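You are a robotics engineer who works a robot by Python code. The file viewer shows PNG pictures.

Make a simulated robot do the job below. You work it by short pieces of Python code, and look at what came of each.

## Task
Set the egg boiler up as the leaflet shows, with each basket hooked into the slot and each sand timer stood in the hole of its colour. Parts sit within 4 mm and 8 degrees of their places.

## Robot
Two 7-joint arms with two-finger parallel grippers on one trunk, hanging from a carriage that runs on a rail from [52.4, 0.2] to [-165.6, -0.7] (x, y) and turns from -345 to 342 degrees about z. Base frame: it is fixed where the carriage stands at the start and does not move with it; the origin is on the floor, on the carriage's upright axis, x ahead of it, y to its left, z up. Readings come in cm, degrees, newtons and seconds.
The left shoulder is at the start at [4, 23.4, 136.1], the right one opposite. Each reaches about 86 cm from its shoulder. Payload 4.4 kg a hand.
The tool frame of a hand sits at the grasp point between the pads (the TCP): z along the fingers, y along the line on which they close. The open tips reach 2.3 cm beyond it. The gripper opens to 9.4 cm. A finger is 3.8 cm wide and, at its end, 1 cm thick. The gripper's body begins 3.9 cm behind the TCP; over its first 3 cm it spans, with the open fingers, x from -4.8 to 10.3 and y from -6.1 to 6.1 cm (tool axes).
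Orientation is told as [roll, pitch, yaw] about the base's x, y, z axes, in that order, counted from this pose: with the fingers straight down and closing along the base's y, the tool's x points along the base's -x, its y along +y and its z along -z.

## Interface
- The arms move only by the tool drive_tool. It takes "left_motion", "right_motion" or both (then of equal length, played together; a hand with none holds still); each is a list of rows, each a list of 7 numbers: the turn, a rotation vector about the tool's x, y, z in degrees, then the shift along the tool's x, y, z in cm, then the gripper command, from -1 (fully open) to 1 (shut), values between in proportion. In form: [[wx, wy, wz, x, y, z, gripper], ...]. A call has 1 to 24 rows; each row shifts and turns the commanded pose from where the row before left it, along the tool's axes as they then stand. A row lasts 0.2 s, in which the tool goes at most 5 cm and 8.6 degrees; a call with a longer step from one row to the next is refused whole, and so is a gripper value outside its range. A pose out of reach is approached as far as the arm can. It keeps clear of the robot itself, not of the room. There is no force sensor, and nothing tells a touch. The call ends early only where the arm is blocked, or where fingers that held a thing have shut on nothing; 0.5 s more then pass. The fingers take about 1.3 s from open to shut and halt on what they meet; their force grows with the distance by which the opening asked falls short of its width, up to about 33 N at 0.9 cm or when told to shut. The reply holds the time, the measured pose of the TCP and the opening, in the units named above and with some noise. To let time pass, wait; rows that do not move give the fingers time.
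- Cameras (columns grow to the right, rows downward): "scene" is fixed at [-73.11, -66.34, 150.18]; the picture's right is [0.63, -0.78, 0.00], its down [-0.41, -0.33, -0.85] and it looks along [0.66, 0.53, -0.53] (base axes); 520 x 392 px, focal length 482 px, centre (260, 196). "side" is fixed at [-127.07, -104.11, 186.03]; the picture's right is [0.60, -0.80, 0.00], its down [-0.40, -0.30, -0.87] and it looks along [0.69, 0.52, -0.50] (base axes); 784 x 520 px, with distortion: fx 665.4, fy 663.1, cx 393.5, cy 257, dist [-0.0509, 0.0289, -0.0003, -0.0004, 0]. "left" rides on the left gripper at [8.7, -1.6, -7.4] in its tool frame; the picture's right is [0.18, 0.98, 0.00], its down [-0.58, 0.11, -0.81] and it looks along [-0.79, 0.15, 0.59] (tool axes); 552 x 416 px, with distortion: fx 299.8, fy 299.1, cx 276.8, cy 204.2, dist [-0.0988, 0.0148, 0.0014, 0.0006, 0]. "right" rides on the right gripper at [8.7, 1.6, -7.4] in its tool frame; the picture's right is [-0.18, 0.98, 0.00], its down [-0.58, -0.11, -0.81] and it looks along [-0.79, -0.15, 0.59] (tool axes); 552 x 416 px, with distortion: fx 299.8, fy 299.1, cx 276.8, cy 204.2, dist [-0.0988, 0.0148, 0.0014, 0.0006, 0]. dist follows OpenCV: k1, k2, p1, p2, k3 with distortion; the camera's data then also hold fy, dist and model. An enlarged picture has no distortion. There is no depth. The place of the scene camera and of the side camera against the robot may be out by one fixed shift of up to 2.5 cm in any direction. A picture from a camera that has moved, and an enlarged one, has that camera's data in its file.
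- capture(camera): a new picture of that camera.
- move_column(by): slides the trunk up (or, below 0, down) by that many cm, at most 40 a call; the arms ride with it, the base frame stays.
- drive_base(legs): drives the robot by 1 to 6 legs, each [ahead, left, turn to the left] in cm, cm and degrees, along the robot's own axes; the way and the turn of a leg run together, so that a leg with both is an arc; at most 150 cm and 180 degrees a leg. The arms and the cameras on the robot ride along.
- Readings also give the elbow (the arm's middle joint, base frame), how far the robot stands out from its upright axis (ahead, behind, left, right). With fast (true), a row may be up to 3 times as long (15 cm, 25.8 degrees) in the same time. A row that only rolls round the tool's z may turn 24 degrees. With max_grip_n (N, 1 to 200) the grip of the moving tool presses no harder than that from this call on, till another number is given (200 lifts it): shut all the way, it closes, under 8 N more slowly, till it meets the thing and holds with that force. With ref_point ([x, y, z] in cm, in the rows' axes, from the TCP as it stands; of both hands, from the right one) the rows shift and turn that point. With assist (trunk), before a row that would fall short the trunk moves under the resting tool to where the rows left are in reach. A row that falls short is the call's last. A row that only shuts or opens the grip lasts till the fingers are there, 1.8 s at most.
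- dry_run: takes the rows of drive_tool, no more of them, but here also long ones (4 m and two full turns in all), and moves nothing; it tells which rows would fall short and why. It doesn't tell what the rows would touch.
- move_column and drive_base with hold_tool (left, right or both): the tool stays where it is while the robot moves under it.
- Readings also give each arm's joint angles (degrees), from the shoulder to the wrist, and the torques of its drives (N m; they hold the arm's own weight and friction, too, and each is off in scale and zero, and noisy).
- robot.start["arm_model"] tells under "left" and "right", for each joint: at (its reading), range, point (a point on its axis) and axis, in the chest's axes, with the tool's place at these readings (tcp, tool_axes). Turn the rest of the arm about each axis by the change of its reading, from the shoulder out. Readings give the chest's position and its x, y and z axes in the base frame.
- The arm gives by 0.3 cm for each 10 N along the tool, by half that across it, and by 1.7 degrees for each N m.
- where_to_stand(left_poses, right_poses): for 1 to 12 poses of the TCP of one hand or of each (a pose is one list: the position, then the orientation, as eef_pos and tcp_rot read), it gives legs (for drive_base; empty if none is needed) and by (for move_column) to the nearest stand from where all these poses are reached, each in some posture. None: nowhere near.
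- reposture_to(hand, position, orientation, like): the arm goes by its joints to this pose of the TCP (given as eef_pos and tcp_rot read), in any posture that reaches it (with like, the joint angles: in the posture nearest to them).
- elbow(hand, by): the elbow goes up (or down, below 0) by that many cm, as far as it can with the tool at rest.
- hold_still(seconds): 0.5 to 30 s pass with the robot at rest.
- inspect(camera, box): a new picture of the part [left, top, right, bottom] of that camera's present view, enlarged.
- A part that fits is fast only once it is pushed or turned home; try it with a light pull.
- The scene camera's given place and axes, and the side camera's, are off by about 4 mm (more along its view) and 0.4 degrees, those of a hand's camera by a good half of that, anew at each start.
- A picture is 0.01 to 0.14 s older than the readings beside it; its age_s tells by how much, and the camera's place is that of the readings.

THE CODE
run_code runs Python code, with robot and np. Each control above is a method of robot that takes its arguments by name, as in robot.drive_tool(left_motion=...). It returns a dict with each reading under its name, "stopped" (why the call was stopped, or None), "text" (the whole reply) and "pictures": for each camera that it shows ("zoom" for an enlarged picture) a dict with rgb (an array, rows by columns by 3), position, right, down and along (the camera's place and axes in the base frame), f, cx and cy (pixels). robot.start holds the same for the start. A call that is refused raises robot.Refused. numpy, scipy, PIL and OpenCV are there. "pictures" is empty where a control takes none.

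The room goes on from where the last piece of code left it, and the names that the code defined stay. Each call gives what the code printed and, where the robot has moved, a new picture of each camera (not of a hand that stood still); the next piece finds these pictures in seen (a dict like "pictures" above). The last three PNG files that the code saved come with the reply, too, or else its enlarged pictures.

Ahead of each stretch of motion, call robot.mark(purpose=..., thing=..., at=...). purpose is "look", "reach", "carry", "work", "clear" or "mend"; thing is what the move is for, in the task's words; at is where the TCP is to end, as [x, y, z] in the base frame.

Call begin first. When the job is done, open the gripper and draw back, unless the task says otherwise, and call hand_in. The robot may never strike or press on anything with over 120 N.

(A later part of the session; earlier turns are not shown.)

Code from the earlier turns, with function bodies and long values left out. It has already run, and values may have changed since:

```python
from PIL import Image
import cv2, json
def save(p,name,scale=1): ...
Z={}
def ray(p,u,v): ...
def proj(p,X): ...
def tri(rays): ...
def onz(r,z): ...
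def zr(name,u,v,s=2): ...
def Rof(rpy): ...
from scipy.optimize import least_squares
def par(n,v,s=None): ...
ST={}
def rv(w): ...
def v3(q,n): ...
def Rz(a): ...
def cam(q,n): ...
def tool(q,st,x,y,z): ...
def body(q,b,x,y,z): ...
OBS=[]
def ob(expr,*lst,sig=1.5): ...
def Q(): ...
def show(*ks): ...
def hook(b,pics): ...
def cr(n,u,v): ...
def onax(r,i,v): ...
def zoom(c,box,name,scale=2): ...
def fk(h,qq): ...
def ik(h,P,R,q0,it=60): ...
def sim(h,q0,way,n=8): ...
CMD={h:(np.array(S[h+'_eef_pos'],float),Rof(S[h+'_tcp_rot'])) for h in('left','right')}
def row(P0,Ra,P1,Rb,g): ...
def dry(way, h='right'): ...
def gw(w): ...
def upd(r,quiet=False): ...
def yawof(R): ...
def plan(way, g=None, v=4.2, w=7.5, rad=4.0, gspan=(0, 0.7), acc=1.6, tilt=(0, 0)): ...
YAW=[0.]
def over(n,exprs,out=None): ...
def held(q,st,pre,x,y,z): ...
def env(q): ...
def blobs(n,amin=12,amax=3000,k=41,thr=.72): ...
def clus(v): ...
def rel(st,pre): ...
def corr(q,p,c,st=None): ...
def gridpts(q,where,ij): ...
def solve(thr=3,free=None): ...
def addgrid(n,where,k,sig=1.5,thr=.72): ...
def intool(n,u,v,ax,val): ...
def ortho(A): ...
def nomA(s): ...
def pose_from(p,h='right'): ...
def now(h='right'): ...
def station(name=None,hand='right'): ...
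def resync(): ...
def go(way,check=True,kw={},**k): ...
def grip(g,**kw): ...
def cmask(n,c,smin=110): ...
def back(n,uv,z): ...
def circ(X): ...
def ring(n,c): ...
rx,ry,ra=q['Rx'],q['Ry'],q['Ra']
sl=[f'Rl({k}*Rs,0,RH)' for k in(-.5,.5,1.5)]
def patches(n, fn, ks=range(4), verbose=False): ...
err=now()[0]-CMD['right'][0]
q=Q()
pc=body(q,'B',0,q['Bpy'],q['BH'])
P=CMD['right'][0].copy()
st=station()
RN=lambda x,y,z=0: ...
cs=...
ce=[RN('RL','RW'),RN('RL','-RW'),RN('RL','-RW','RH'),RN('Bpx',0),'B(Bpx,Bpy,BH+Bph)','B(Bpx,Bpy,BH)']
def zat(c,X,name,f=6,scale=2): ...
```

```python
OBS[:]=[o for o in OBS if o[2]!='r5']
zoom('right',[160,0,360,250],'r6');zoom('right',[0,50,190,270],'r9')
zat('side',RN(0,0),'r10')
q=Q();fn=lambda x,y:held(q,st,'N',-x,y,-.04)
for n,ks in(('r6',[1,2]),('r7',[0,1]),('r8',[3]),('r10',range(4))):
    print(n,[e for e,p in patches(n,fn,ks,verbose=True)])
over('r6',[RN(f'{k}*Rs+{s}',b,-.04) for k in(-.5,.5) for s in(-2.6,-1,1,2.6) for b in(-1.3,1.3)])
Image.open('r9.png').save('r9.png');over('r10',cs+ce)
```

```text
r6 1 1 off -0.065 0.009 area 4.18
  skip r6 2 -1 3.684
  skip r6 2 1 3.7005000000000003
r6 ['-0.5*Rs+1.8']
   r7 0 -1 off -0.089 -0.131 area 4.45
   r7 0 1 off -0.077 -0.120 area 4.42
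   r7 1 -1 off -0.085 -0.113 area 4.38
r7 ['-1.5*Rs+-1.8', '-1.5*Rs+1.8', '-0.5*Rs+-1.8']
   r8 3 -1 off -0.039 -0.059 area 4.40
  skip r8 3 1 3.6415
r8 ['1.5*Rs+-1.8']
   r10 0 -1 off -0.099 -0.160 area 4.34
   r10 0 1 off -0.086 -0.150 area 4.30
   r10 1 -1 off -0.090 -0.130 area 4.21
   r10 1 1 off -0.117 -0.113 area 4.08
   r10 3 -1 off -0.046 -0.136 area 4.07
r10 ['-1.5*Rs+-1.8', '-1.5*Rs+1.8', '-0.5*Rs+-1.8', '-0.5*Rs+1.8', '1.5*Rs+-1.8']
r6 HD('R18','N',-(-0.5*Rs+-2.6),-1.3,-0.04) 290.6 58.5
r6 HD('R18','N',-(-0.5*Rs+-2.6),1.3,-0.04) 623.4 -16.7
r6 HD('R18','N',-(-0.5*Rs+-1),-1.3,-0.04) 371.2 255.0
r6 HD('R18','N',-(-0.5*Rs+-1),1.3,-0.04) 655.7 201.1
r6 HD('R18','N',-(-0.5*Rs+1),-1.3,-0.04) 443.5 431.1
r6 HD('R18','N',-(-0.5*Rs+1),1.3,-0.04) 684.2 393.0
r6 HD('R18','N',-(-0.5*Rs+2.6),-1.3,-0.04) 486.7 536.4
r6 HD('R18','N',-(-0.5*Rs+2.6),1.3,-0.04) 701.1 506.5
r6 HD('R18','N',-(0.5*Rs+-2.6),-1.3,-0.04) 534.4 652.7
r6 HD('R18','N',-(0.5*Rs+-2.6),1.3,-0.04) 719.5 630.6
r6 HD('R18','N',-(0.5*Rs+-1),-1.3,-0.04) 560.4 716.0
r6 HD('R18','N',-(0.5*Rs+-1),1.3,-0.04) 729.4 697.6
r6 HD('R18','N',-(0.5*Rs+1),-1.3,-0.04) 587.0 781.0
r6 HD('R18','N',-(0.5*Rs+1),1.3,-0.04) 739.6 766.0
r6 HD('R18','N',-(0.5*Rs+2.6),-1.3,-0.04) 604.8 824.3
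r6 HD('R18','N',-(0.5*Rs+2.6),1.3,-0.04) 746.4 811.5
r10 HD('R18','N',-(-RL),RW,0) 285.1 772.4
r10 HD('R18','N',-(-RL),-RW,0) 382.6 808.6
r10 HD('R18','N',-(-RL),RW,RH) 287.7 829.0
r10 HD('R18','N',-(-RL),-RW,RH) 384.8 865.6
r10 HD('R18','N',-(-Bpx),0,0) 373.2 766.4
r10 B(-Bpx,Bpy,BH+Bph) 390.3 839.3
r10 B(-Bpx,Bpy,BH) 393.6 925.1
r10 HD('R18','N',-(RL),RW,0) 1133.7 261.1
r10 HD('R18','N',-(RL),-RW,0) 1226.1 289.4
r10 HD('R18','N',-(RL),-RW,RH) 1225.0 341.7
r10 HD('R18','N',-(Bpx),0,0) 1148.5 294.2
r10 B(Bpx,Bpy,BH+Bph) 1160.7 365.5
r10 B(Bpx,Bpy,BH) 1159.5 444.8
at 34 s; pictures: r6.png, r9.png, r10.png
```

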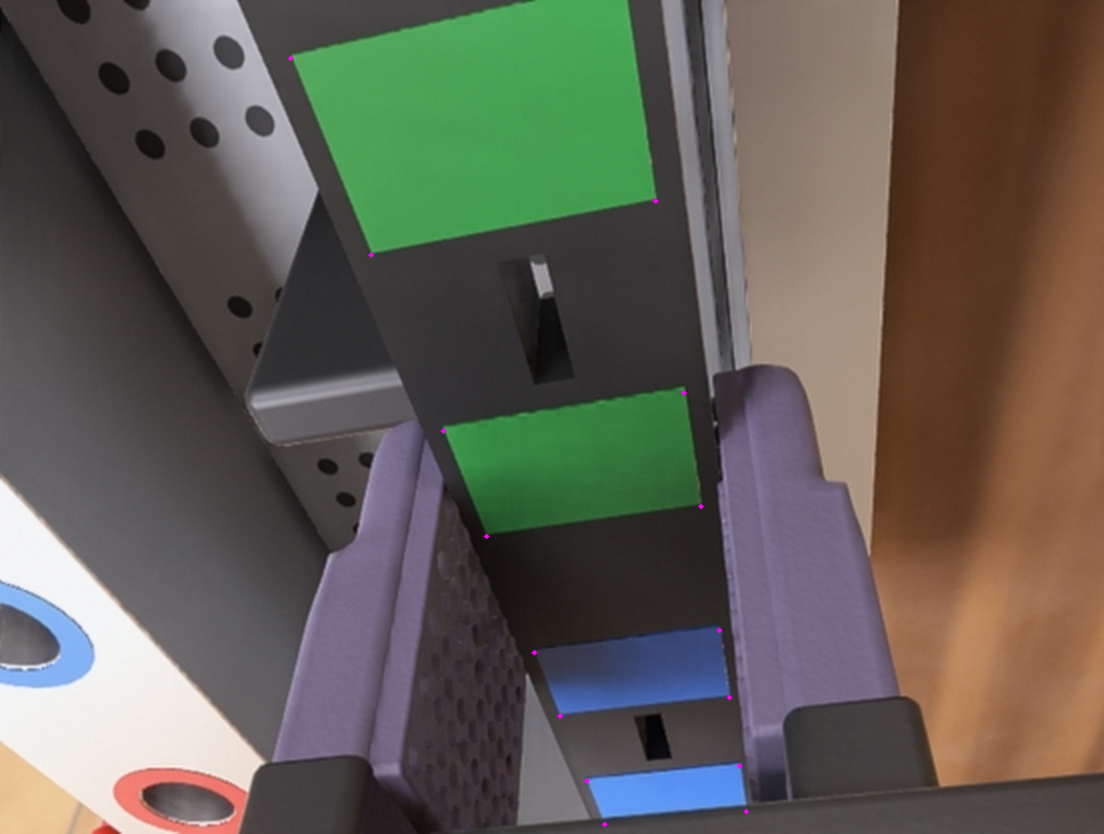

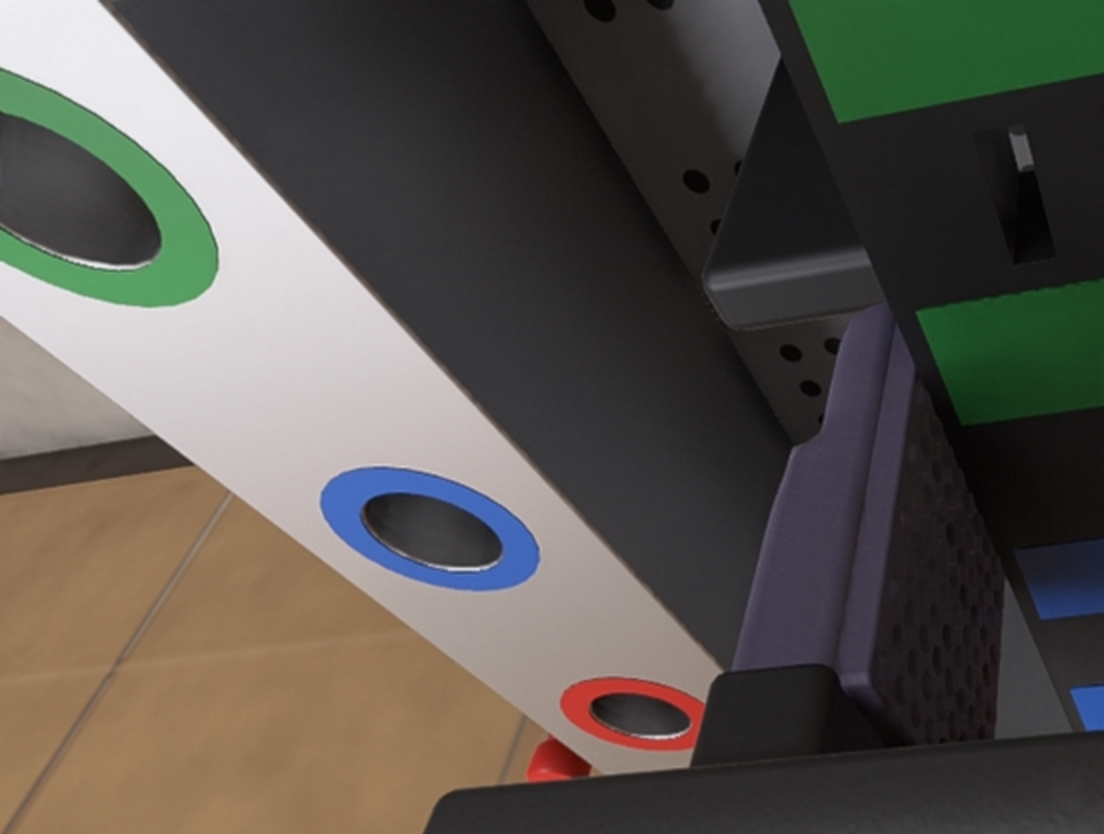

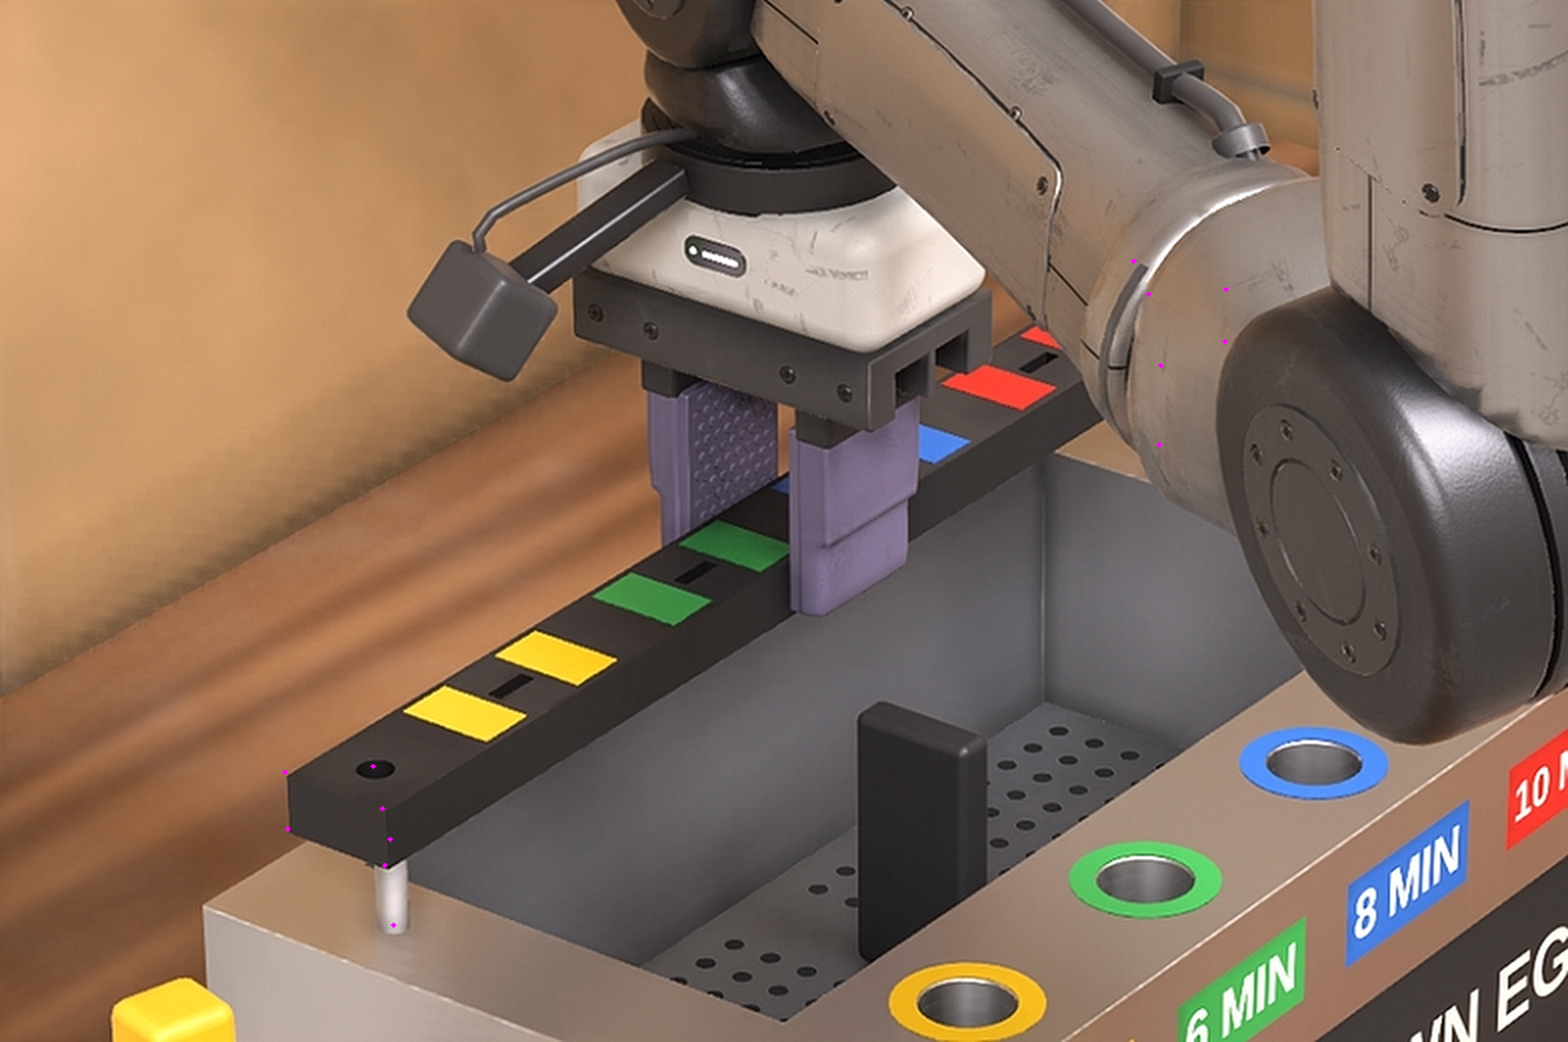

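```python
q=Q()
for n,ks in(('r6',[1]),('r7',[0,1]),('r8',[3]),('r10',[0,1,3])):
    for ex,p in patches(n,fn,ks):
        if n=='r10' and ex=='-0.5*Rs+1.8': continue
        ob(RN(ex,0,-.04),(n,*p),sig=1)
ob(RN('-.5*Rs-2.6',-1.3,-.04),('r6',293,56));ob(RN('-.5*Rs-1',-1.3,-.04),('r6',372,253));ob(RN('-.5*Rs-1',1.3,-.04),('r6',656,200))
ob(RN('.5*Rs-1',-1.3,-.04),('r6',561,714));ob(RN('.5*Rs-1',1.3,-.04),('r6',729,696));ob(RN('.5*Rs',0),('r6',653.5,738))
ob(RN('-Bpx',0),('r7',393,468),('r10',376,769));ob(RN('-RL','RW'),('r7',288,474),('r10',287,776));ob(RN('-RL','-RW','RH'),('r7',402,587),('r10',387,868));ob(RN('-RL','RW','RH'),('r7',293,541),('r10',290,832))
ob(f"T('{st}',gsx,-gs2,gsz)",('r10',845,393),('r8',254,423));ob(f"T('{st}',gsx,-gs1,gsz)",('r10',787,374),('r8',188,401));ob(f"T('{st}',gsx,gs1,gsz)",('r10',651,330),('r8',31,350));ob(f"T('{st}',gsx,gs2,gsz)",('r10',595,313))
for c in 'gbr': ob(*ring('r9',c),sig=1.2)
for c in 'ygb': ob(*ring('r10',c),sig=1)
NL=[0]
def obline(expr,n,u,v,t0,sig=1.5):
    NL[0]+=1;k=f'lam{NL[0]}';par(k,t0,20);ob(expr.replace('#',k),(n,u,v),sig=sig)
obline('B(#,BW,BH)','r6',899,5,-5);obline('B(#,BW,BH)','r6',871,545,3)
solve();show('zt','B','R18','N','right')
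def railrel(st):
    q=Q()
    for s in(-1,1): print('hole-pin',s,held(q,st,'N',-s*q['Bpx'],0,q['RH'])-body(q,'B',s*q['Bpx'],q['Bpy'],q['BH']+q['Bph']))
railrel(st)
```

```text
r9 g outer [0.26 0.17] 1.5862556481499923 inner [-0.14  0.07] 1.4693183646454868
r9 b outer [-0.03  0.09] 1.8512212145009357 inner [0.02 0.05] 1.2156764179862678
r9 r outer [-0.03  0.07] 1.9030965417238872 inner [0.06 0.07] 1.1836168505267306
r10 y outer [-0.05 -0.06] 1.9402321334447463 inner [-0.04 -0.03] 1.1746804675569327
r10 g outer [-0.07 -0.07] 1.8416845518097658 inner [-0.07 -0.05] 1.2927648205933067
r10 b outer [-0.07 -0.07] 1.872748399060021 inner [-0.04 -0.04] 1.2246407694970507
cost 233.0 rms 0.86  h1 0.18 p1 0.19 s2 0.32 c2 0.27 p5 0.22 p4 0.25 q4 0.21 q5 0.21 q1 0.23 q2 0.29
  out B(-0.5*Bhs,Bhy,BH) ('r9', np.float64(71.4516516269133), np.float64(207.88526849669074)) [-10.07 -10.29]
  out B(0.5*Bhs,Bhy,BH) ('r9', np.float64(434.1358872848265), np.float64(532.639811243444)) [5.71 1.34]
right_p0=0.02±0.01; right_r0=-0.07±0.09; right_p1=-0.09±0.06; right_r1=-0.10±0.05; right_p2=-0.08±0.05; right_r2=0.16±0.04; zt=76.00±0.09; Bx=16.41±0.03; By=0.07±0.03; Ba=0.23±0.05; BL=18.49±0.02; BW=10.47±0.01; BH=12.96±0.04; Bwl=14.56±0.02; Bwb=8.49±0.03; Bwf=-4.54±0.02; Bwz=3.96±0.04; Bhy=-7.62±0.02; Bhs=7.49±0.01; Bpx=16.52±0.02; Bpy=6.00±0.02; Bph=2.42±0.02; right_f=-0.09±0.13; right_cx=-0.03±0.07; right_cy=0.05±0.15; Bf=0.79±0.05; R18_p0=-0.07±0.03; R18_r0=0.02±0.04; R18_p1=-0.06±0.03; R18_r1=0.04±0.04; R18_p2=0.05±0.02; R18_r2=-0.01±0.04; Nx=-0.03±0.02; Ny=-0.01±0.01; Nz=0.91±0.08; Nr0=-0.13±0.31; Nr1=-0.12±0.07; Nr2=-0.02±0.08
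hole-pin -1 [-0.19  0.25  0.39]
hole-pin 1 [-0.19  0.28  0.56]
at 34 s; pictures: none, as the robot has not moved
```

```python
def rect(n,fn,xs,ys,step=.01):
    q=Q();c=cam(q,n);im=cv2.resize(Z[n]['rgb'].astype(np.uint8),None,fx=2,fy=2,interpolation=cv2.INTER_CUBIC).astype(np.float32)
    cs=np.array([(a,b) for a in xs for b in ys],float);uv=proj(c,[fn(*p) for p in cs])*2
    Hh=cv2.getPerspectiveTransform(cs.astype(np.float32),uv.astype(np.float32))
    gx,gy=np.meshgrid(np.arange(*xs,step),np.arange(*ys,step));m=cv2.perspectiveTransform(np.stack([gx,gy],-1),Hh).astype(np.float32)-.5
    ok=(m[...,0]>1)&(m[...,1]>1)&(m[...,0]<im.shape[1]-2)&(m[...,1]<im.shape[0]-2)
    return cv2.remap(im,m[...,0],m[...,1],cv2.INTER_LINEAR),gx,gy,ok,Hh
def ring(n,c,verbose=True):
    q=Q();k='ygbr'.index(c)-1.5;f=lambda x,y:body(q,'B',k*q['Bhs']+x,q['Bhy']+y,q['BH']+.02)
    w,gx,gy,ok,Hh=rect(n,f,(-2.5,2.5),(-2.5,2.5));r=np.hypot(gx,gy)
    col=np.median(w[ok&(abs(r-1.57)<.12)],0);bg=np.median(w[ok&(abs(r-2.25)<.1)],0);u=col-bg
    t=(((w-bg)@u)/(u@u)>.5)&ok
    cs,_=cv2.findContours(t.astype(np.uint8),cv2.RETR_LIST,cv2.CHAIN_APPROX_NONE);ij=np.vstack([x[:,0] for x in cs])
    ok2=cv2.erode(ok.astype(np.uint8),np.ones((7,7)))>0;ij=ij[ok2[ij[:,1],ij[:,0]]];X=np.c_[gx[ij[:,1],ij[:,0]],gy[ij[:,1],ij[:,0]]]
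    co,ro=np.zeros(2),1.9
    for tol in(.25,.12,.06,.04): s=abs(np.linalg.norm(X-co,axis=1)-ro)<tol;co,ro=circ(X[s])
    p=cv2.perspectiveTransform(co[None,None],Hh)[0,0]
    if verbose: print(n,c,'off %.3f %.3f r %.3f n %d'%(*co,ro,s.sum()),p)
    return f'B({k}*Bhs,Bhy,BH+.02)',(n,*map(float,p))
OBS[:]=[o for o in OBS if 'Bhs' not in o[0]]
for n,cc in dict(s1='ygb',s2='ygbr',c1='yg',c2='gbr',p4='ygbr',q1='ygbr',q2='ygbr',r1='rb',r9='gbr',r10='ygb').items():
    for c in cc: ob(*ring(n,c),sig=1)
solve();show('zt','B','R18','N','right');railrel(st)
```

```text
s1 y off 0.020 0.042 r 1.906 n 1089 [953.57 374.43]
s1 g off 0.020 0.020 r 1.916 n 1089 [1129.27  253.47]
s1 b off 0.073 0.027 r 1.905 n 1081 [1296.03  137.64]
s2 y off -0.015 0.026 r 1.905 n 1082 [178.59 933.18]
s2 g off -0.016 0.012 r 1.916 n 1090 [371.59 799.97]
s2 b off 0.035 0.026 r 1.905 n 1084 [554.77 672.48]
s2 r off 0.056 0.022 r 1.908 n 1081 [728.58 552.17]
c1 y off -0.023 0.025 r 1.910 n 1087 [728.52 270.3 ]
c1 g off -0.022 0.004 r 1.903 n 1080 [877.33 169.43]
c2 g off -0.013 0.011 r 1.906 n 1081 [238.61 693.32]
c2 b off 0.034 0.020 r 1.910 n 1086 [420.52 568.95]
c2 r off 0.051 0.011 r 1.909 n 1082 [588.52 454.73]
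p4 y off -0.029 0.012 r 1.906 n 1085 [763.23 929.46]
p4 g off -0.021 0.020 r 1.930 n 1091 [909.81 827.62]
p4 b off 0.032 0.015 r 1.912 n 1086 [1049.96  730.63]
p4 r off 0.041 0.004 r 1.914 n 1083 [1182.41  639.16]
q1 y off -0.027 0.016 r 1.908 n 1088 [762.15 871.75]
q1 g off -0.029 0.006 r 1.921 n 1090 [916.42 765.13]
q1 b off 0.029 0.013 r 1.910 n 1079 [1063.33  663.1 ]
q1 r off 0.045 0.007 r 1.917 n 1086 [1202.37  566.92]
q2 y off -0.021 0.019 r 1.919 n 1088 [529.21 627.02]
q2 g off -0.028 0.010 r 1.902 n 1076 [658.17 539.34]
q2 b off 0.039 0.014 r 1.909 n 1082 [777.79 457.69]
q2 r off 0.047 0.009 r 1.910 n 1088 [887.63 382.92]
r1 r off 0.040 -0.002 r 1.904 n 1083 [317.85 191.42]
r1 b off -0.012 0.010 r 1.898 n 554 [657.17  11.2 ]
r9 g off -0.091 -0.084 r 1.916 n 623 [ 48.83 193.63]
r9 b off -0.044 -0.081 r 1.910 n 1090 [434.25 533.87]
r9 r off -0.012 -0.073 r 1.912 n 856 [641.38 716.57]
r10 y off -0.032 -0.006 r 1.902 n 950 [ 967.88 1002.41]
r10 g off -0.029 -0.020 r 1.916 n 1084 [1145.43  879.82]
r10 b off 0.022 -0.011 r 1.903 n 1081 [1314.05  762.62]
cost 176.8 rms 0.64  h1 0.18 p1 0.19 s2 0.34 c2 0.28 p5 0.22 p4 0.25 q4 0.21 q5 0.20 q1 0.23 q2 0.29
right_p0=0.02±0.01; right_r0=-0.16±0.09; right_p1=-0.09±0.06; right_r1=-0.06±0.05; right_p2=-0.08±0.05; right_r2=0.15±0.04; zt=76.00±0.08; Bx=16.38±0.02; By=0.06±0.03; Ba=0.24±0.05; BL=18.49±0.02; BW=10.48±0.01; BH=12.98±0.04; Bwl=14.56±0.02; Bwb=8.48±0.02; Bwf=-4.55±0.02; Bwz=3.99±0.04; Bhy=-7.62±0.01; Bhs=7.52±0.01; Bpx=16.52±0.02; Bpy=5.99±0.02; Bph=2.42±0.02; right_f=-0.11±0.13; right_cx=0.04±0.07; right_cy=0.13±0.15; Bf=0.82±0.04; R18_p0=-0.02±0.03; R18_r0=-0.01±0.04; R18_p1=-0.03±0.03; R18_r1=0.01±0.04; R18_p2=0.02±0.02; R18_r2=0.00±0.04; Nx=-0.03±0.02; Ny=-0.01±0.01; Nz=0.90±0.08; Nr0=-0.08±0.31; Nr1=-0.11±0.07; Nr2=0.02±0.08
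hole-pin -1 [-0.11  0.3   0.34]
hole-pin 1 [-0.11  0.31  0.53]
at 34 s; pictures: none, as the robot has not moved
```

```python
P=CMD['right'][0].copy()
go([(P[0]+.11,P[1]-.31,P[2]-.2,YAW[0])],v=.5)
st=station();railrel(st)
zat('scene',RN('-Bpx+4',0),'r11');over('r11',[RN('-Bpx',0),RN('-RL','-RW','RH')])
q=Q();fn=lambda x,y:held(q,st,'N',-x,y,-.04);patches('r11',fn,[0,1],verbose=True)
zoom('right',[0,50,190,270],'r12',0)
for c in 'gbr': ring('r12',c)
```

```text
R19 t 34.8 rows 3 at [16.4   5.86 94.14] [ 0.12 -0.25  0.32] err [-0.05  0.15 -0.16] w 3.05 | q [7.0, 5.2, -65.6, 99.6, 8.4, -97.5, 66.5] elbow [2.81, -24.1, 108.99] chest z 146.07 tq [5.68, -8.28, 0.92, 7.8, 0.16, 0.11, -0.04]
hole-pin -1 [ 0.08 -0.21  0.17]
hole-pin 1 [ 0.08 -0.17  0.38]
r11 HD('R19','N',-(-Bpx),0,0) 387.8 463.0
r11 HD('R19','N',-(-RL),-RW,RH) 397.2 581.4
   r11 0 -1 off 0.034 0.079 area 4.46
   r11 0 1 off 0.043 0.072 area 4.42
   r11 1 -1 off 0.026 0.071 area 4.36
   r11 1 1 off -0.014 0.084 area 4.16
r12 g off -0.006 -0.029 r 1.913 n 633 [ 55.29 179.9 ]
r12 b off 0.000 -0.028 r 1.908 n 1091 [445.62 529.91]
r12 r off 0.009 -0.019 r 1.917 n 783 [653.18 715.73]
at 35 s; pictures: scene, right, side, r11.png
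```

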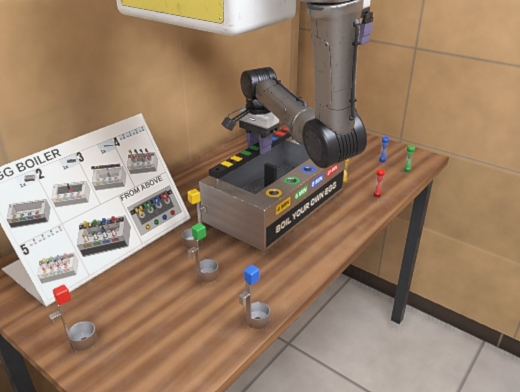

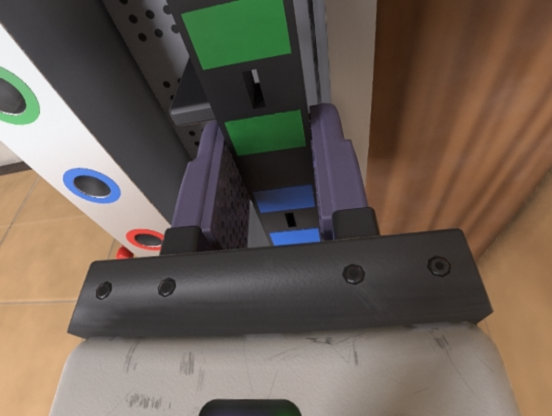

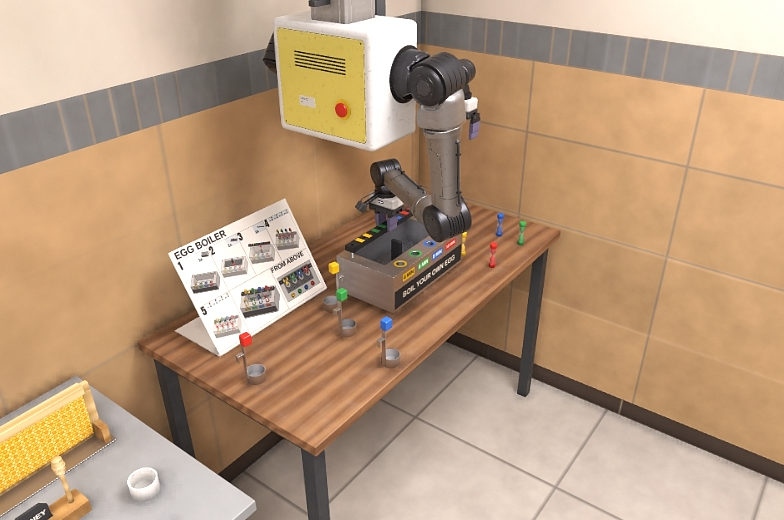

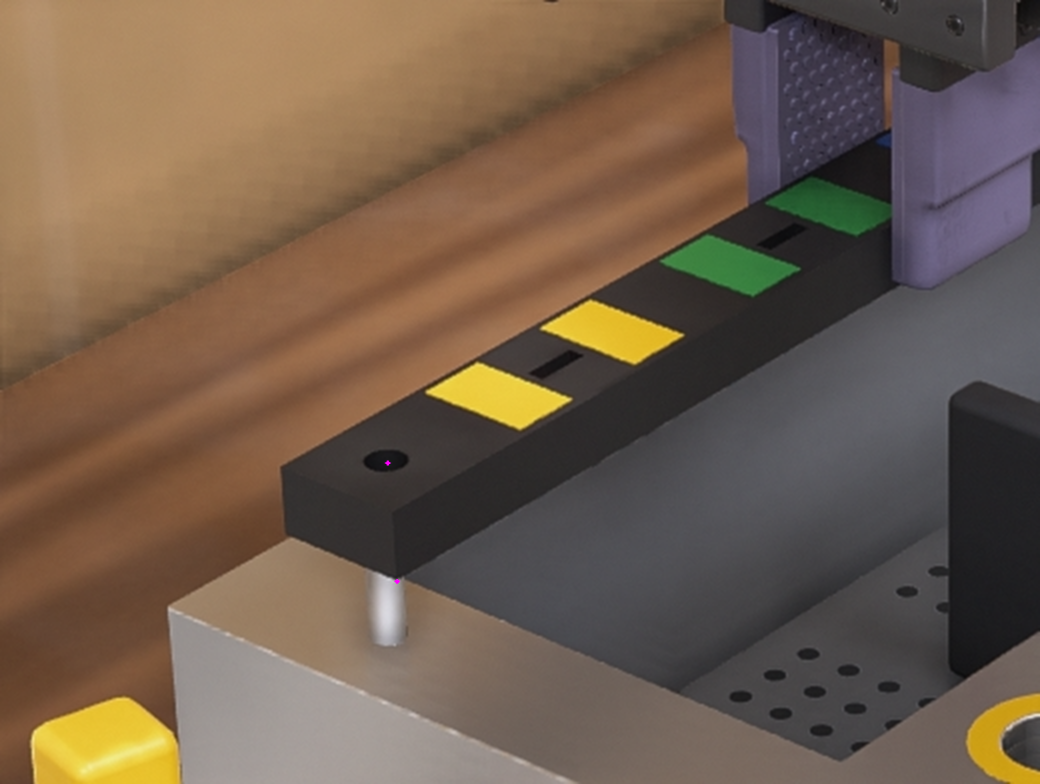

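```python
P=CMD['right'][0].copy();e0=now()[0]-P
x,y=P[0]-.04,P[1]+.08
go([(x,y,P[2]-.95,YAW[0]-.05)],v=.45)
st=station();railrel(st);e=now()[0]-CMD['right'][0]
q=Q();fn=lambda x,y:held(q,st,'N',-x,y,-.04)
zat('scene',RN('-Bpx+4',0),'r13');patches('r13',fn,[0,1],verbose=True)
zoom('right',[160,0,360,250],'r14',0);patches('r14',fn,[1],verbose=True)
```

```text
R20 t 36.1 rows 5 at [16.28  5.94 93.13] [ 0.04 -0.14  0.18] err [-0.13  0.15 -0.22] w 3.05 | q [6.8, 5.1, -65.6, 98.0, 8.1, -95.8, 66.3] elbow [2.96, -23.97, 109.24] chest z 146.07 tq [5.77, -8.23, 0.93, 7.34, 0.14, 0.16, -0.05]
hole-pin -1 [-0.04 -0.09 -0.8 ]
hole-pin 1 [-0.04 -0.13 -0.65]
   r13 0 -1 off 0.200 0.120 area 4.45
   r13 0 1 off 0.221 0.128 area 4.41
   r13 1 -1 off 0.214 0.136 area 4.32
   r13 1 1 off 0.190 0.158 area 4.09
   r14 1 1 off -0.020 -0.001 area 4.23
at 36 s; pictures: scene, right, side, r13.png
```

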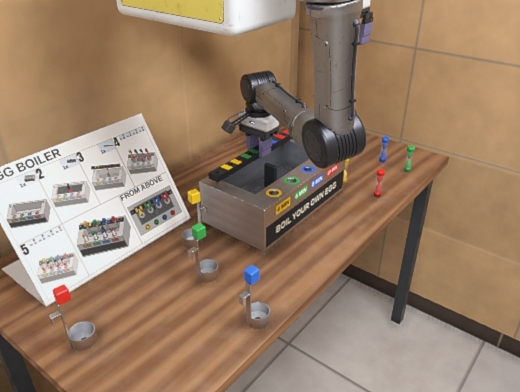

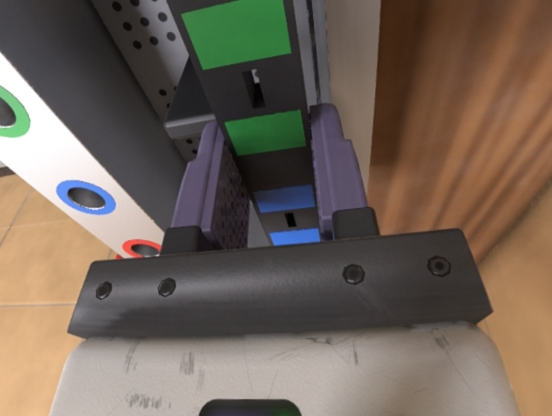

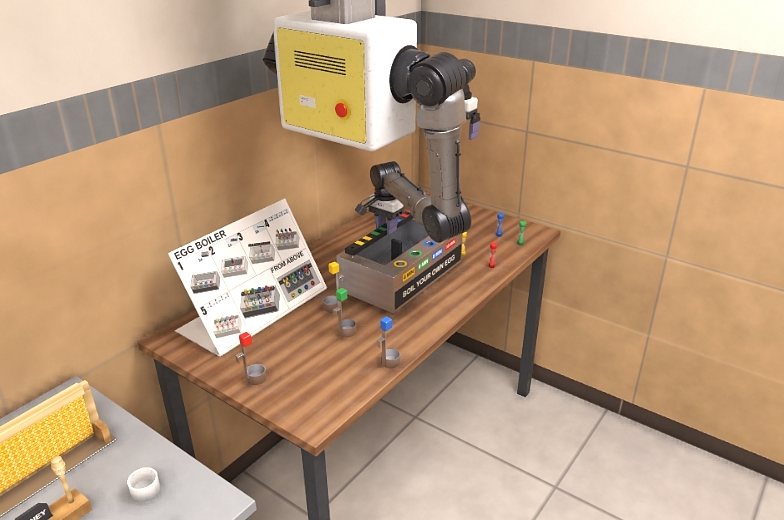

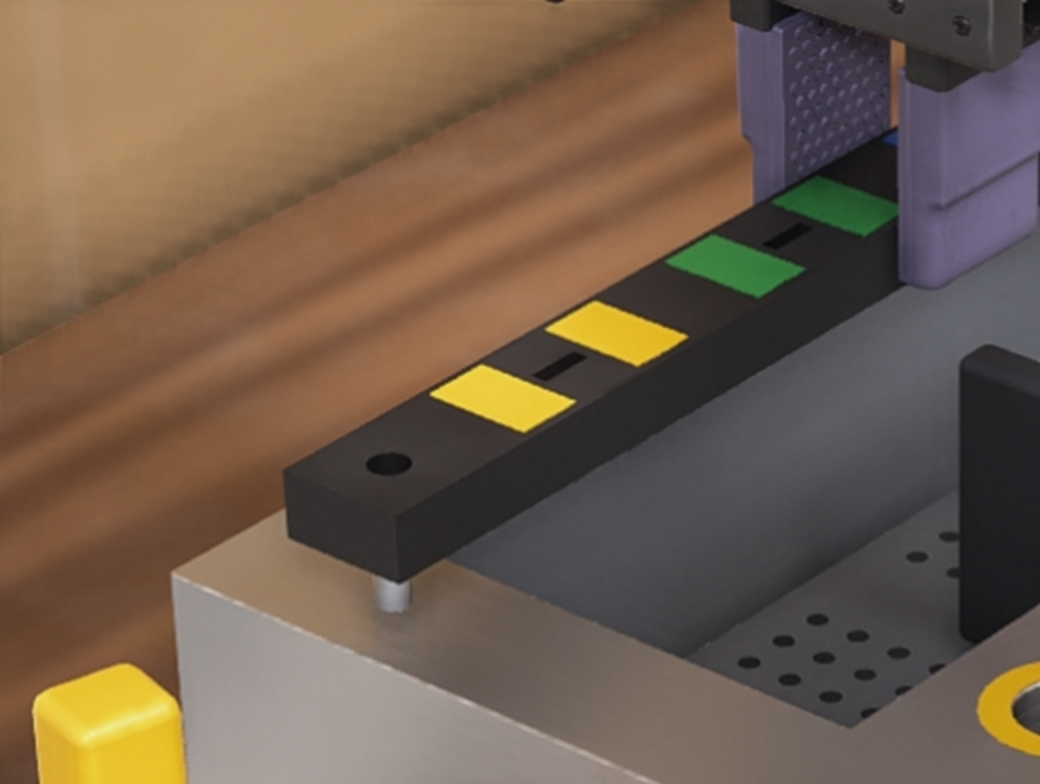

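```python
P=CMD['right'][0].copy()
go([(P[0]+.02,P[1]+.04,P[2]-1.95,YAW[0])],v=.7)
st=station();railrel(st)
q=Q();fb=lambda x,y:body(q,'B',x,q['Bpy']+y,q['BH']+q['RH']+.04)
zat('scene',RN('-Bpx+4',0),'r13');patches('r13',fb,[0,1],verbose=True)
zat('side',RN(0,0),'r15');patches('r15',fb,[0,1,3],verbose=True)
```

```text
R21 t 37.3 rows 5 at [16.3   6.   91.54] [0.22 0.11 0.26] err [-0.13  0.16  0.14] w 3.05 | q [6.5, 4.7, -65.7, 94.7, 8.0, -92.9, 65.8] elbow [2.7, -23.72, 109.14] chest z 146.09 tq [4.74, -6.88, 0.45, 5.3, 0.08, 0.72, -0.07]
hole-pin -1 [-0.03 -0.05 -2.32]
hole-pin 1 [-0.03 -0.05 -2.32]
   r13 0 -1 off -0.024 0.046 area 4.44
   r13 0 1 off -0.014 0.051 area 4.42
   r13 1 -1 off -0.029 0.052 area 4.35
   r13 1 1 off -0.070 0.055 area 4.26
   r15 0 -1 off -0.047 0.020 area 4.36
   r15 0 1 off -0.034 0.028 area 4.32
   r15 1 -1 off -0.044 0.035 area 4.21
   r15 1 1 off -0.080 0.044 area 4.09
   r15 3 -1 off -0.048 -0.049 area 3.87
  skip r15 3 1 2.5580000000000003
at 37 s; pictures: scene, right, side, r13.png, r15.png
```

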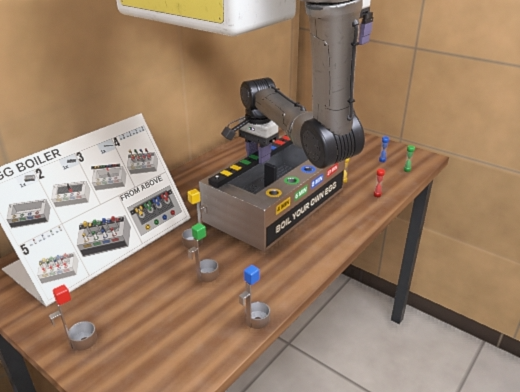

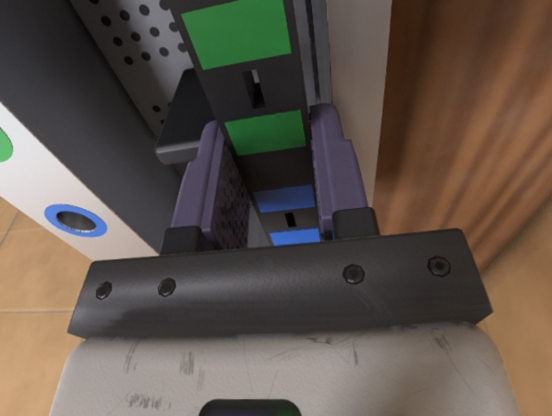

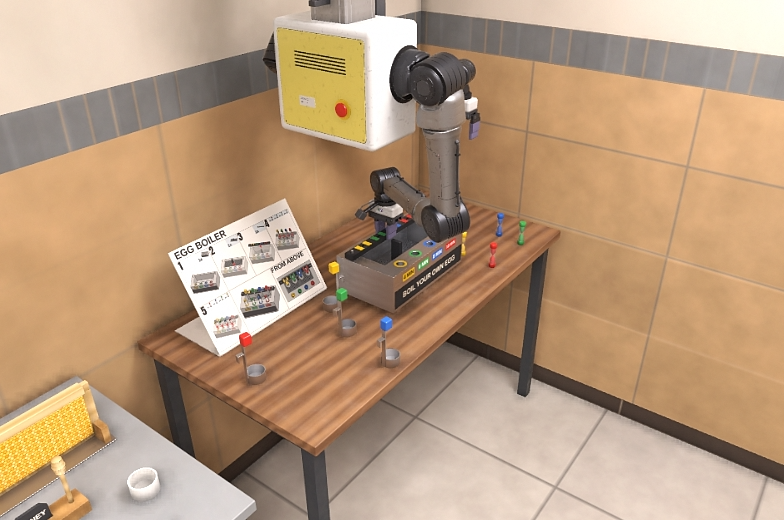

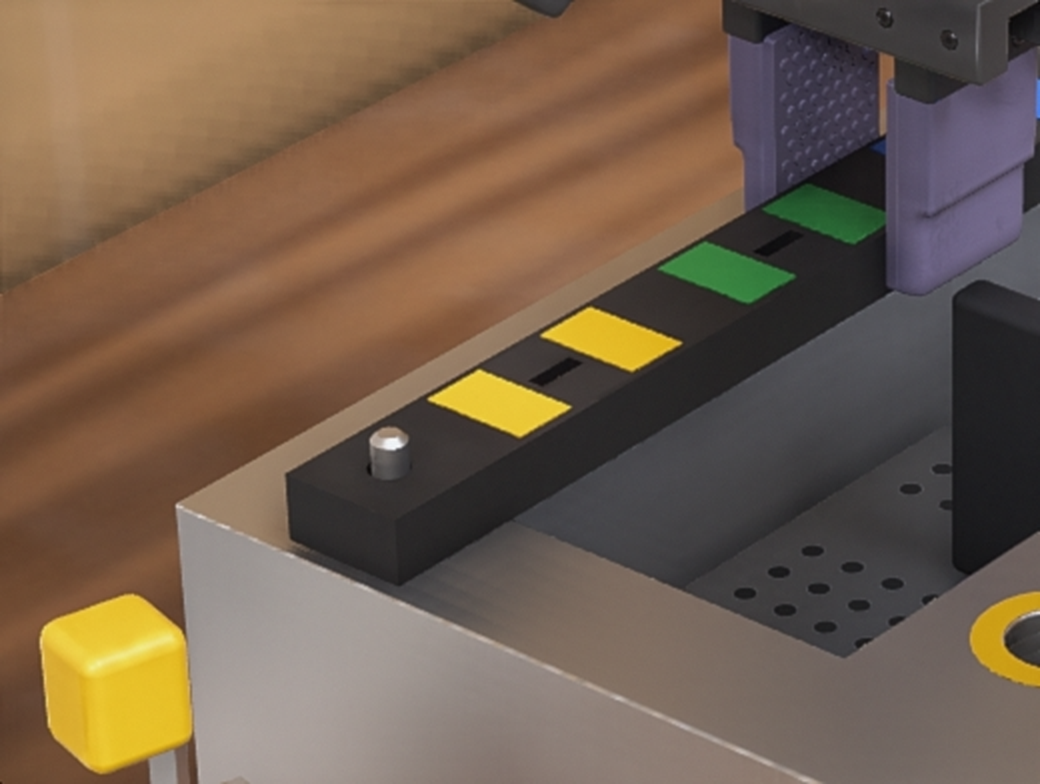

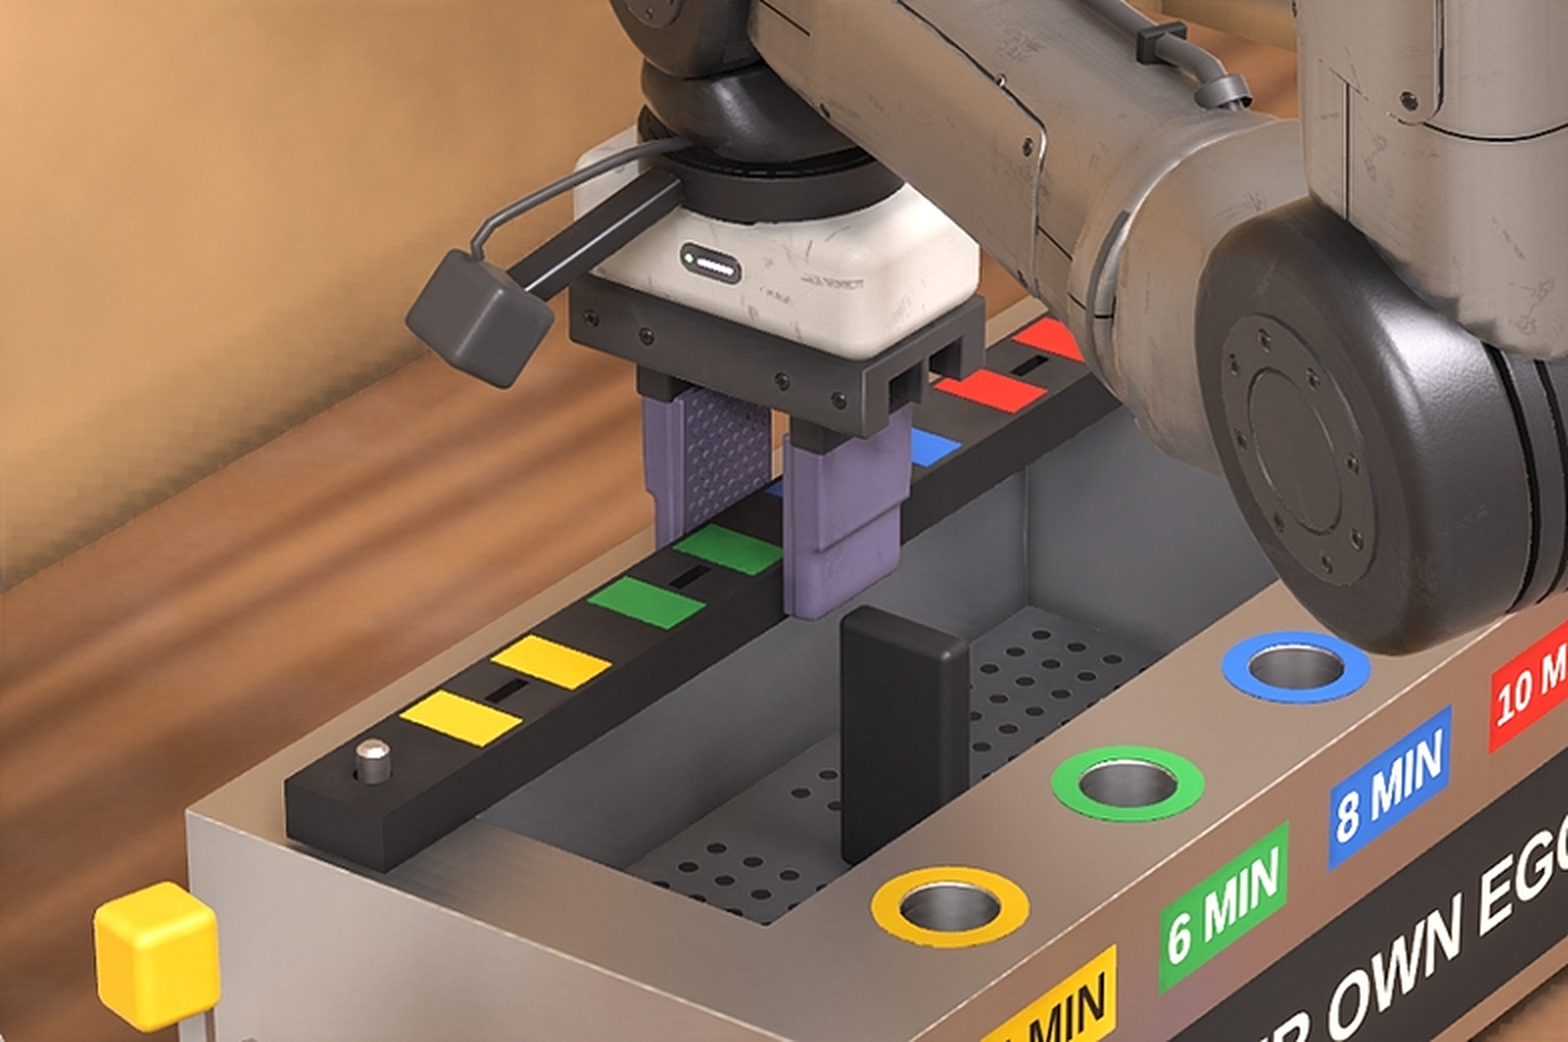

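```python
show('k','K');q=Q()
def sil(n,c,near):
    m=cv2.resize(cmask(n,c,140 if c in 'ry' else 110)*255,None,fx=2,fy=2,interpolation=cv2.INTER_LINEAR)>127
    m=cv2.morphologyEx(m.astype(np.uint8),cv2.MORPH_OPEN,np.ones((7,7)))
    nn,lab,stt,cen=cv2.connectedComponentsWithStats(m);i=lab[int(near[1]),int(near[0])]
    cs,_=cv2.findContours((lab==i).astype(np.uint8),cv2.RETR_EXTERNAL,cv2.CHAIN_APPROX_NONE);return cs[0][:,0]+.5
ang=np.radians(np.arange(0,360,10));DIRS=np.c_[np.cos(ang),np.sin(ang)]
data=[]
for b,c in(('kr','r'),('kb','b'),('kg','g'),('ky','y')):
    for n in(b,'k2'):
        cc=cam(q,n);s=sil(n,c,proj(cc,body(q,b,0,-1.1,12.7))[0]*2);data.append((b,cc,(s@DIRS.T).max(0)+.3))
def res(x):
    r=[]
    for b,cc,sup in data:
        cx,cy,cz,hx,hy,hz,rr=x[:7];da=x[7+['kr','kb','kg','ky'].index(b)]
        pts=[body(q,b,*(np.array([cx,cy,cz])+Rz(da)@np.array([i*(hx-rr),j*(hy-rr),k*(hz-rr)]))) for i in(-1,1) for j in(-1,1) for k in(-1,1)]
        uv=proj(cc,pts)*2;w=(pts[0]-cc['position'])@cc['along'];r+=list((uv@DIRS.T).max(0)+rr*2*cc['f']/w-sup)
    return r
s=least_squares(res,[0,-1.1,12.7,1.1,1.2,1.3,.3,0,0,0,0],loss='soft_l1');print(s.x,np.std(s.fun))
zat('scene',"K('kb',0,1,8.5)",'t1',f=20);zat('scene',"K('kr',0,1,8.5)",'t2',f=18)
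```

```text
krx=-47.48±0.08; kry=1.36±0.08; kra=79.33±0.98; kbx=-22.06±0.06; kby=-22.19±0.06; kba=84.48±0.86; kgx=-18.46±0.05; kgy=-4.48±0.06; kga=85.26±0.97; kyx=-6.82±0.06; kyy=6.02±0.07; kya=-102.98±1.27; Kw=0.59±0.01; Kl=1.79±0.02; Kh=9.23±0.03; Kt=8.30±5.00; Ks=11.51±0.03
[-0.03 -1.15 12.93  1.09  1.23  1.43  0.47 -1.    0.1  -0.65 -0.11] 1.4777623495575272
at 37 s; pictures: t1.png, t2.png
```

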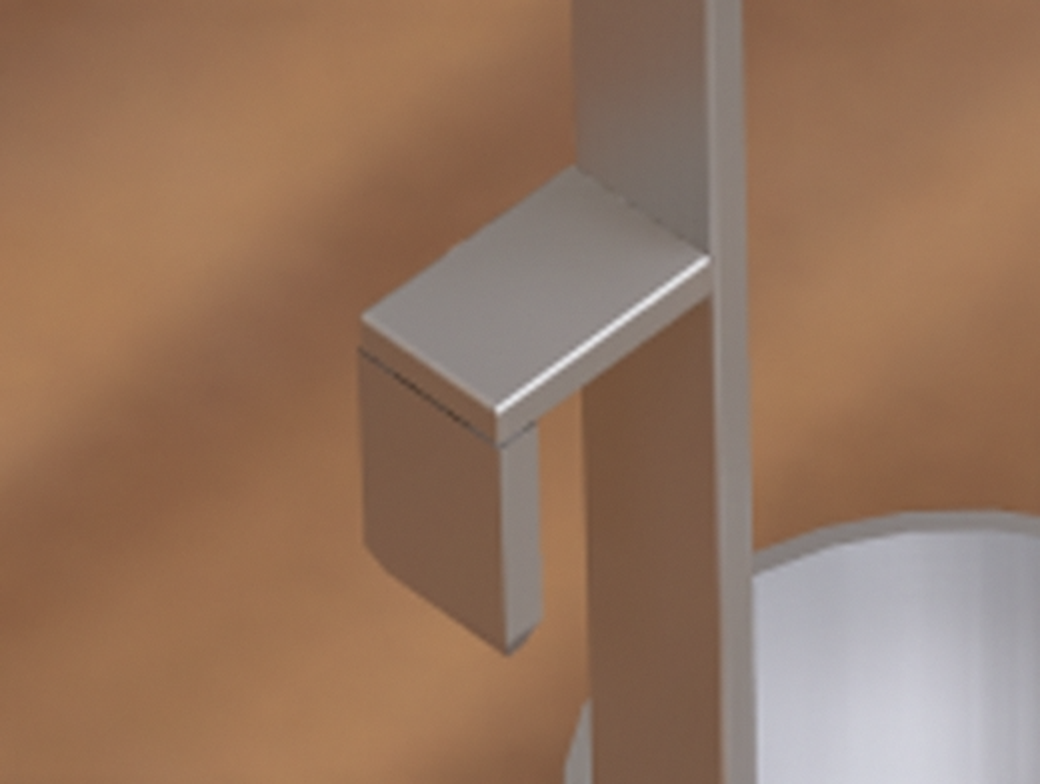

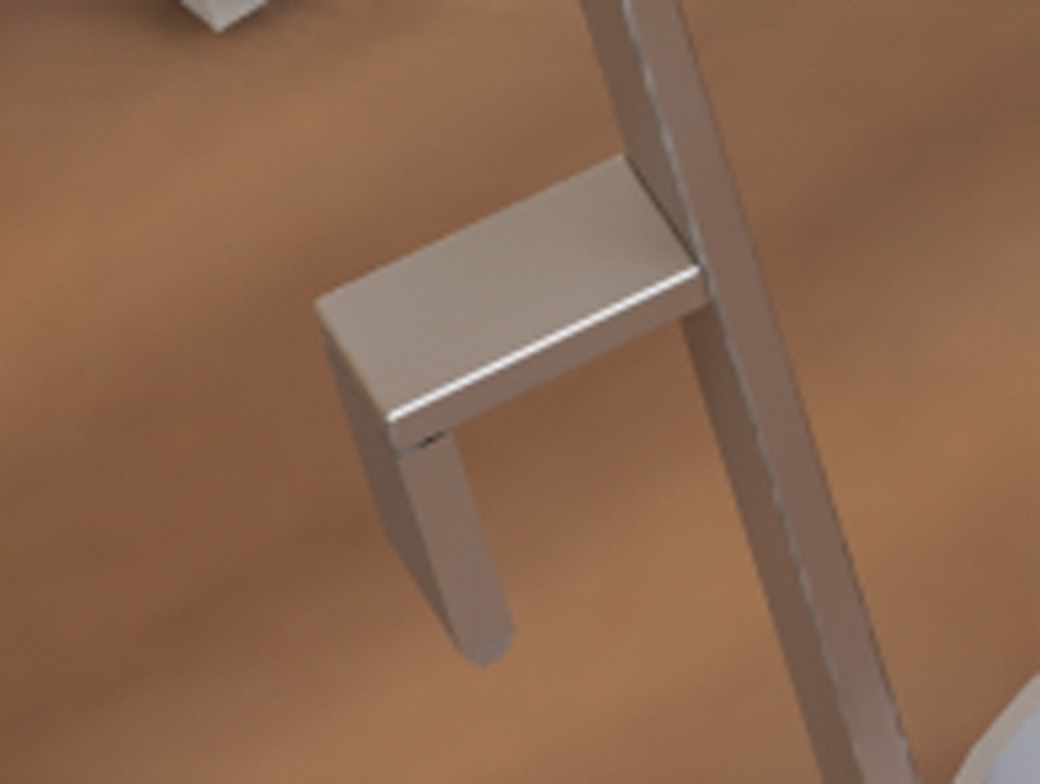

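```python
CMD['right']=(CMD['right'][0]+np.array([-.06,.17,-.17]),CMD['right'][1])
q=Q();kp=body(q,'kr',0,-1.15,13.4);ka=q['kra']-.5;print(kp,ka)
P=CMD['right'][0].copy()
robot.mark(purpose='clear',thing='slotted rail',at=[P[0],P[1],98])
grip(gw(4.8))
robot.mark(purpose='reach',thing='red basket',at=list(kp))
go([(P[0],P[1],99,YAW[0]),(kp[0],kp[1],99,ka),(*kp,ka)],g=gw(5.2),rad=[3.5,4.5],v=4.4,acc=2.4)
st=station();print('off',ST[st][0]-kp)
def kpts(b): return [f"K('{b}',{e})" for e in('-Kw,Kl,Kh','Kw,Kl,Kh','-Kw,0,Kh','-Kw,0,Ks','0,-1.15,14.36')]
zoom('right',[180,0,440,230],'u1');over('u1',kpts('kr'))
```

```text
[-46.35   1.15  89.4 ] 78.82951652686432
R22 grip t 38.1 w 4.81 at [16.25  6.07 91.29] err [-0.12  0.07  0.06] None tq [4.74, -6.99, 0.49, 6.29, 0.34, 0.31, -0.05]
R23 t 42.8 rows 21 at [-46.41   1.13  89.34] [ 0.14 -0.2  78.84] err [-0.06 -0.02 -0.07] w 5.16 | q [-32.5, 0.2, -121.0, 57.7, -28.3, -77.1, 53.5] elbow [-24.33, -20.7, 115.7] chest z 146.03 tq [-15.44, -5.5, -4.05, 5.34, 0.25, 0.18, 0.01]
off [-0.06 -0.02 -0.07]
u1 K('kr',-Kw,Kl,Kh) 635.6 389.8
u1 K('kr',Kw,Kl,Kh) 638.1 462.1
u1 K('kr',-Kw,0,Kh) 499.5 413.0
u1 K('kr',-Kw,0,Ks) 508.2 529.5
u1 K('kr',0,-1.15,14.36) 424.6 762.2
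at 43 s; pictures: scene, right, side, u1.png
```

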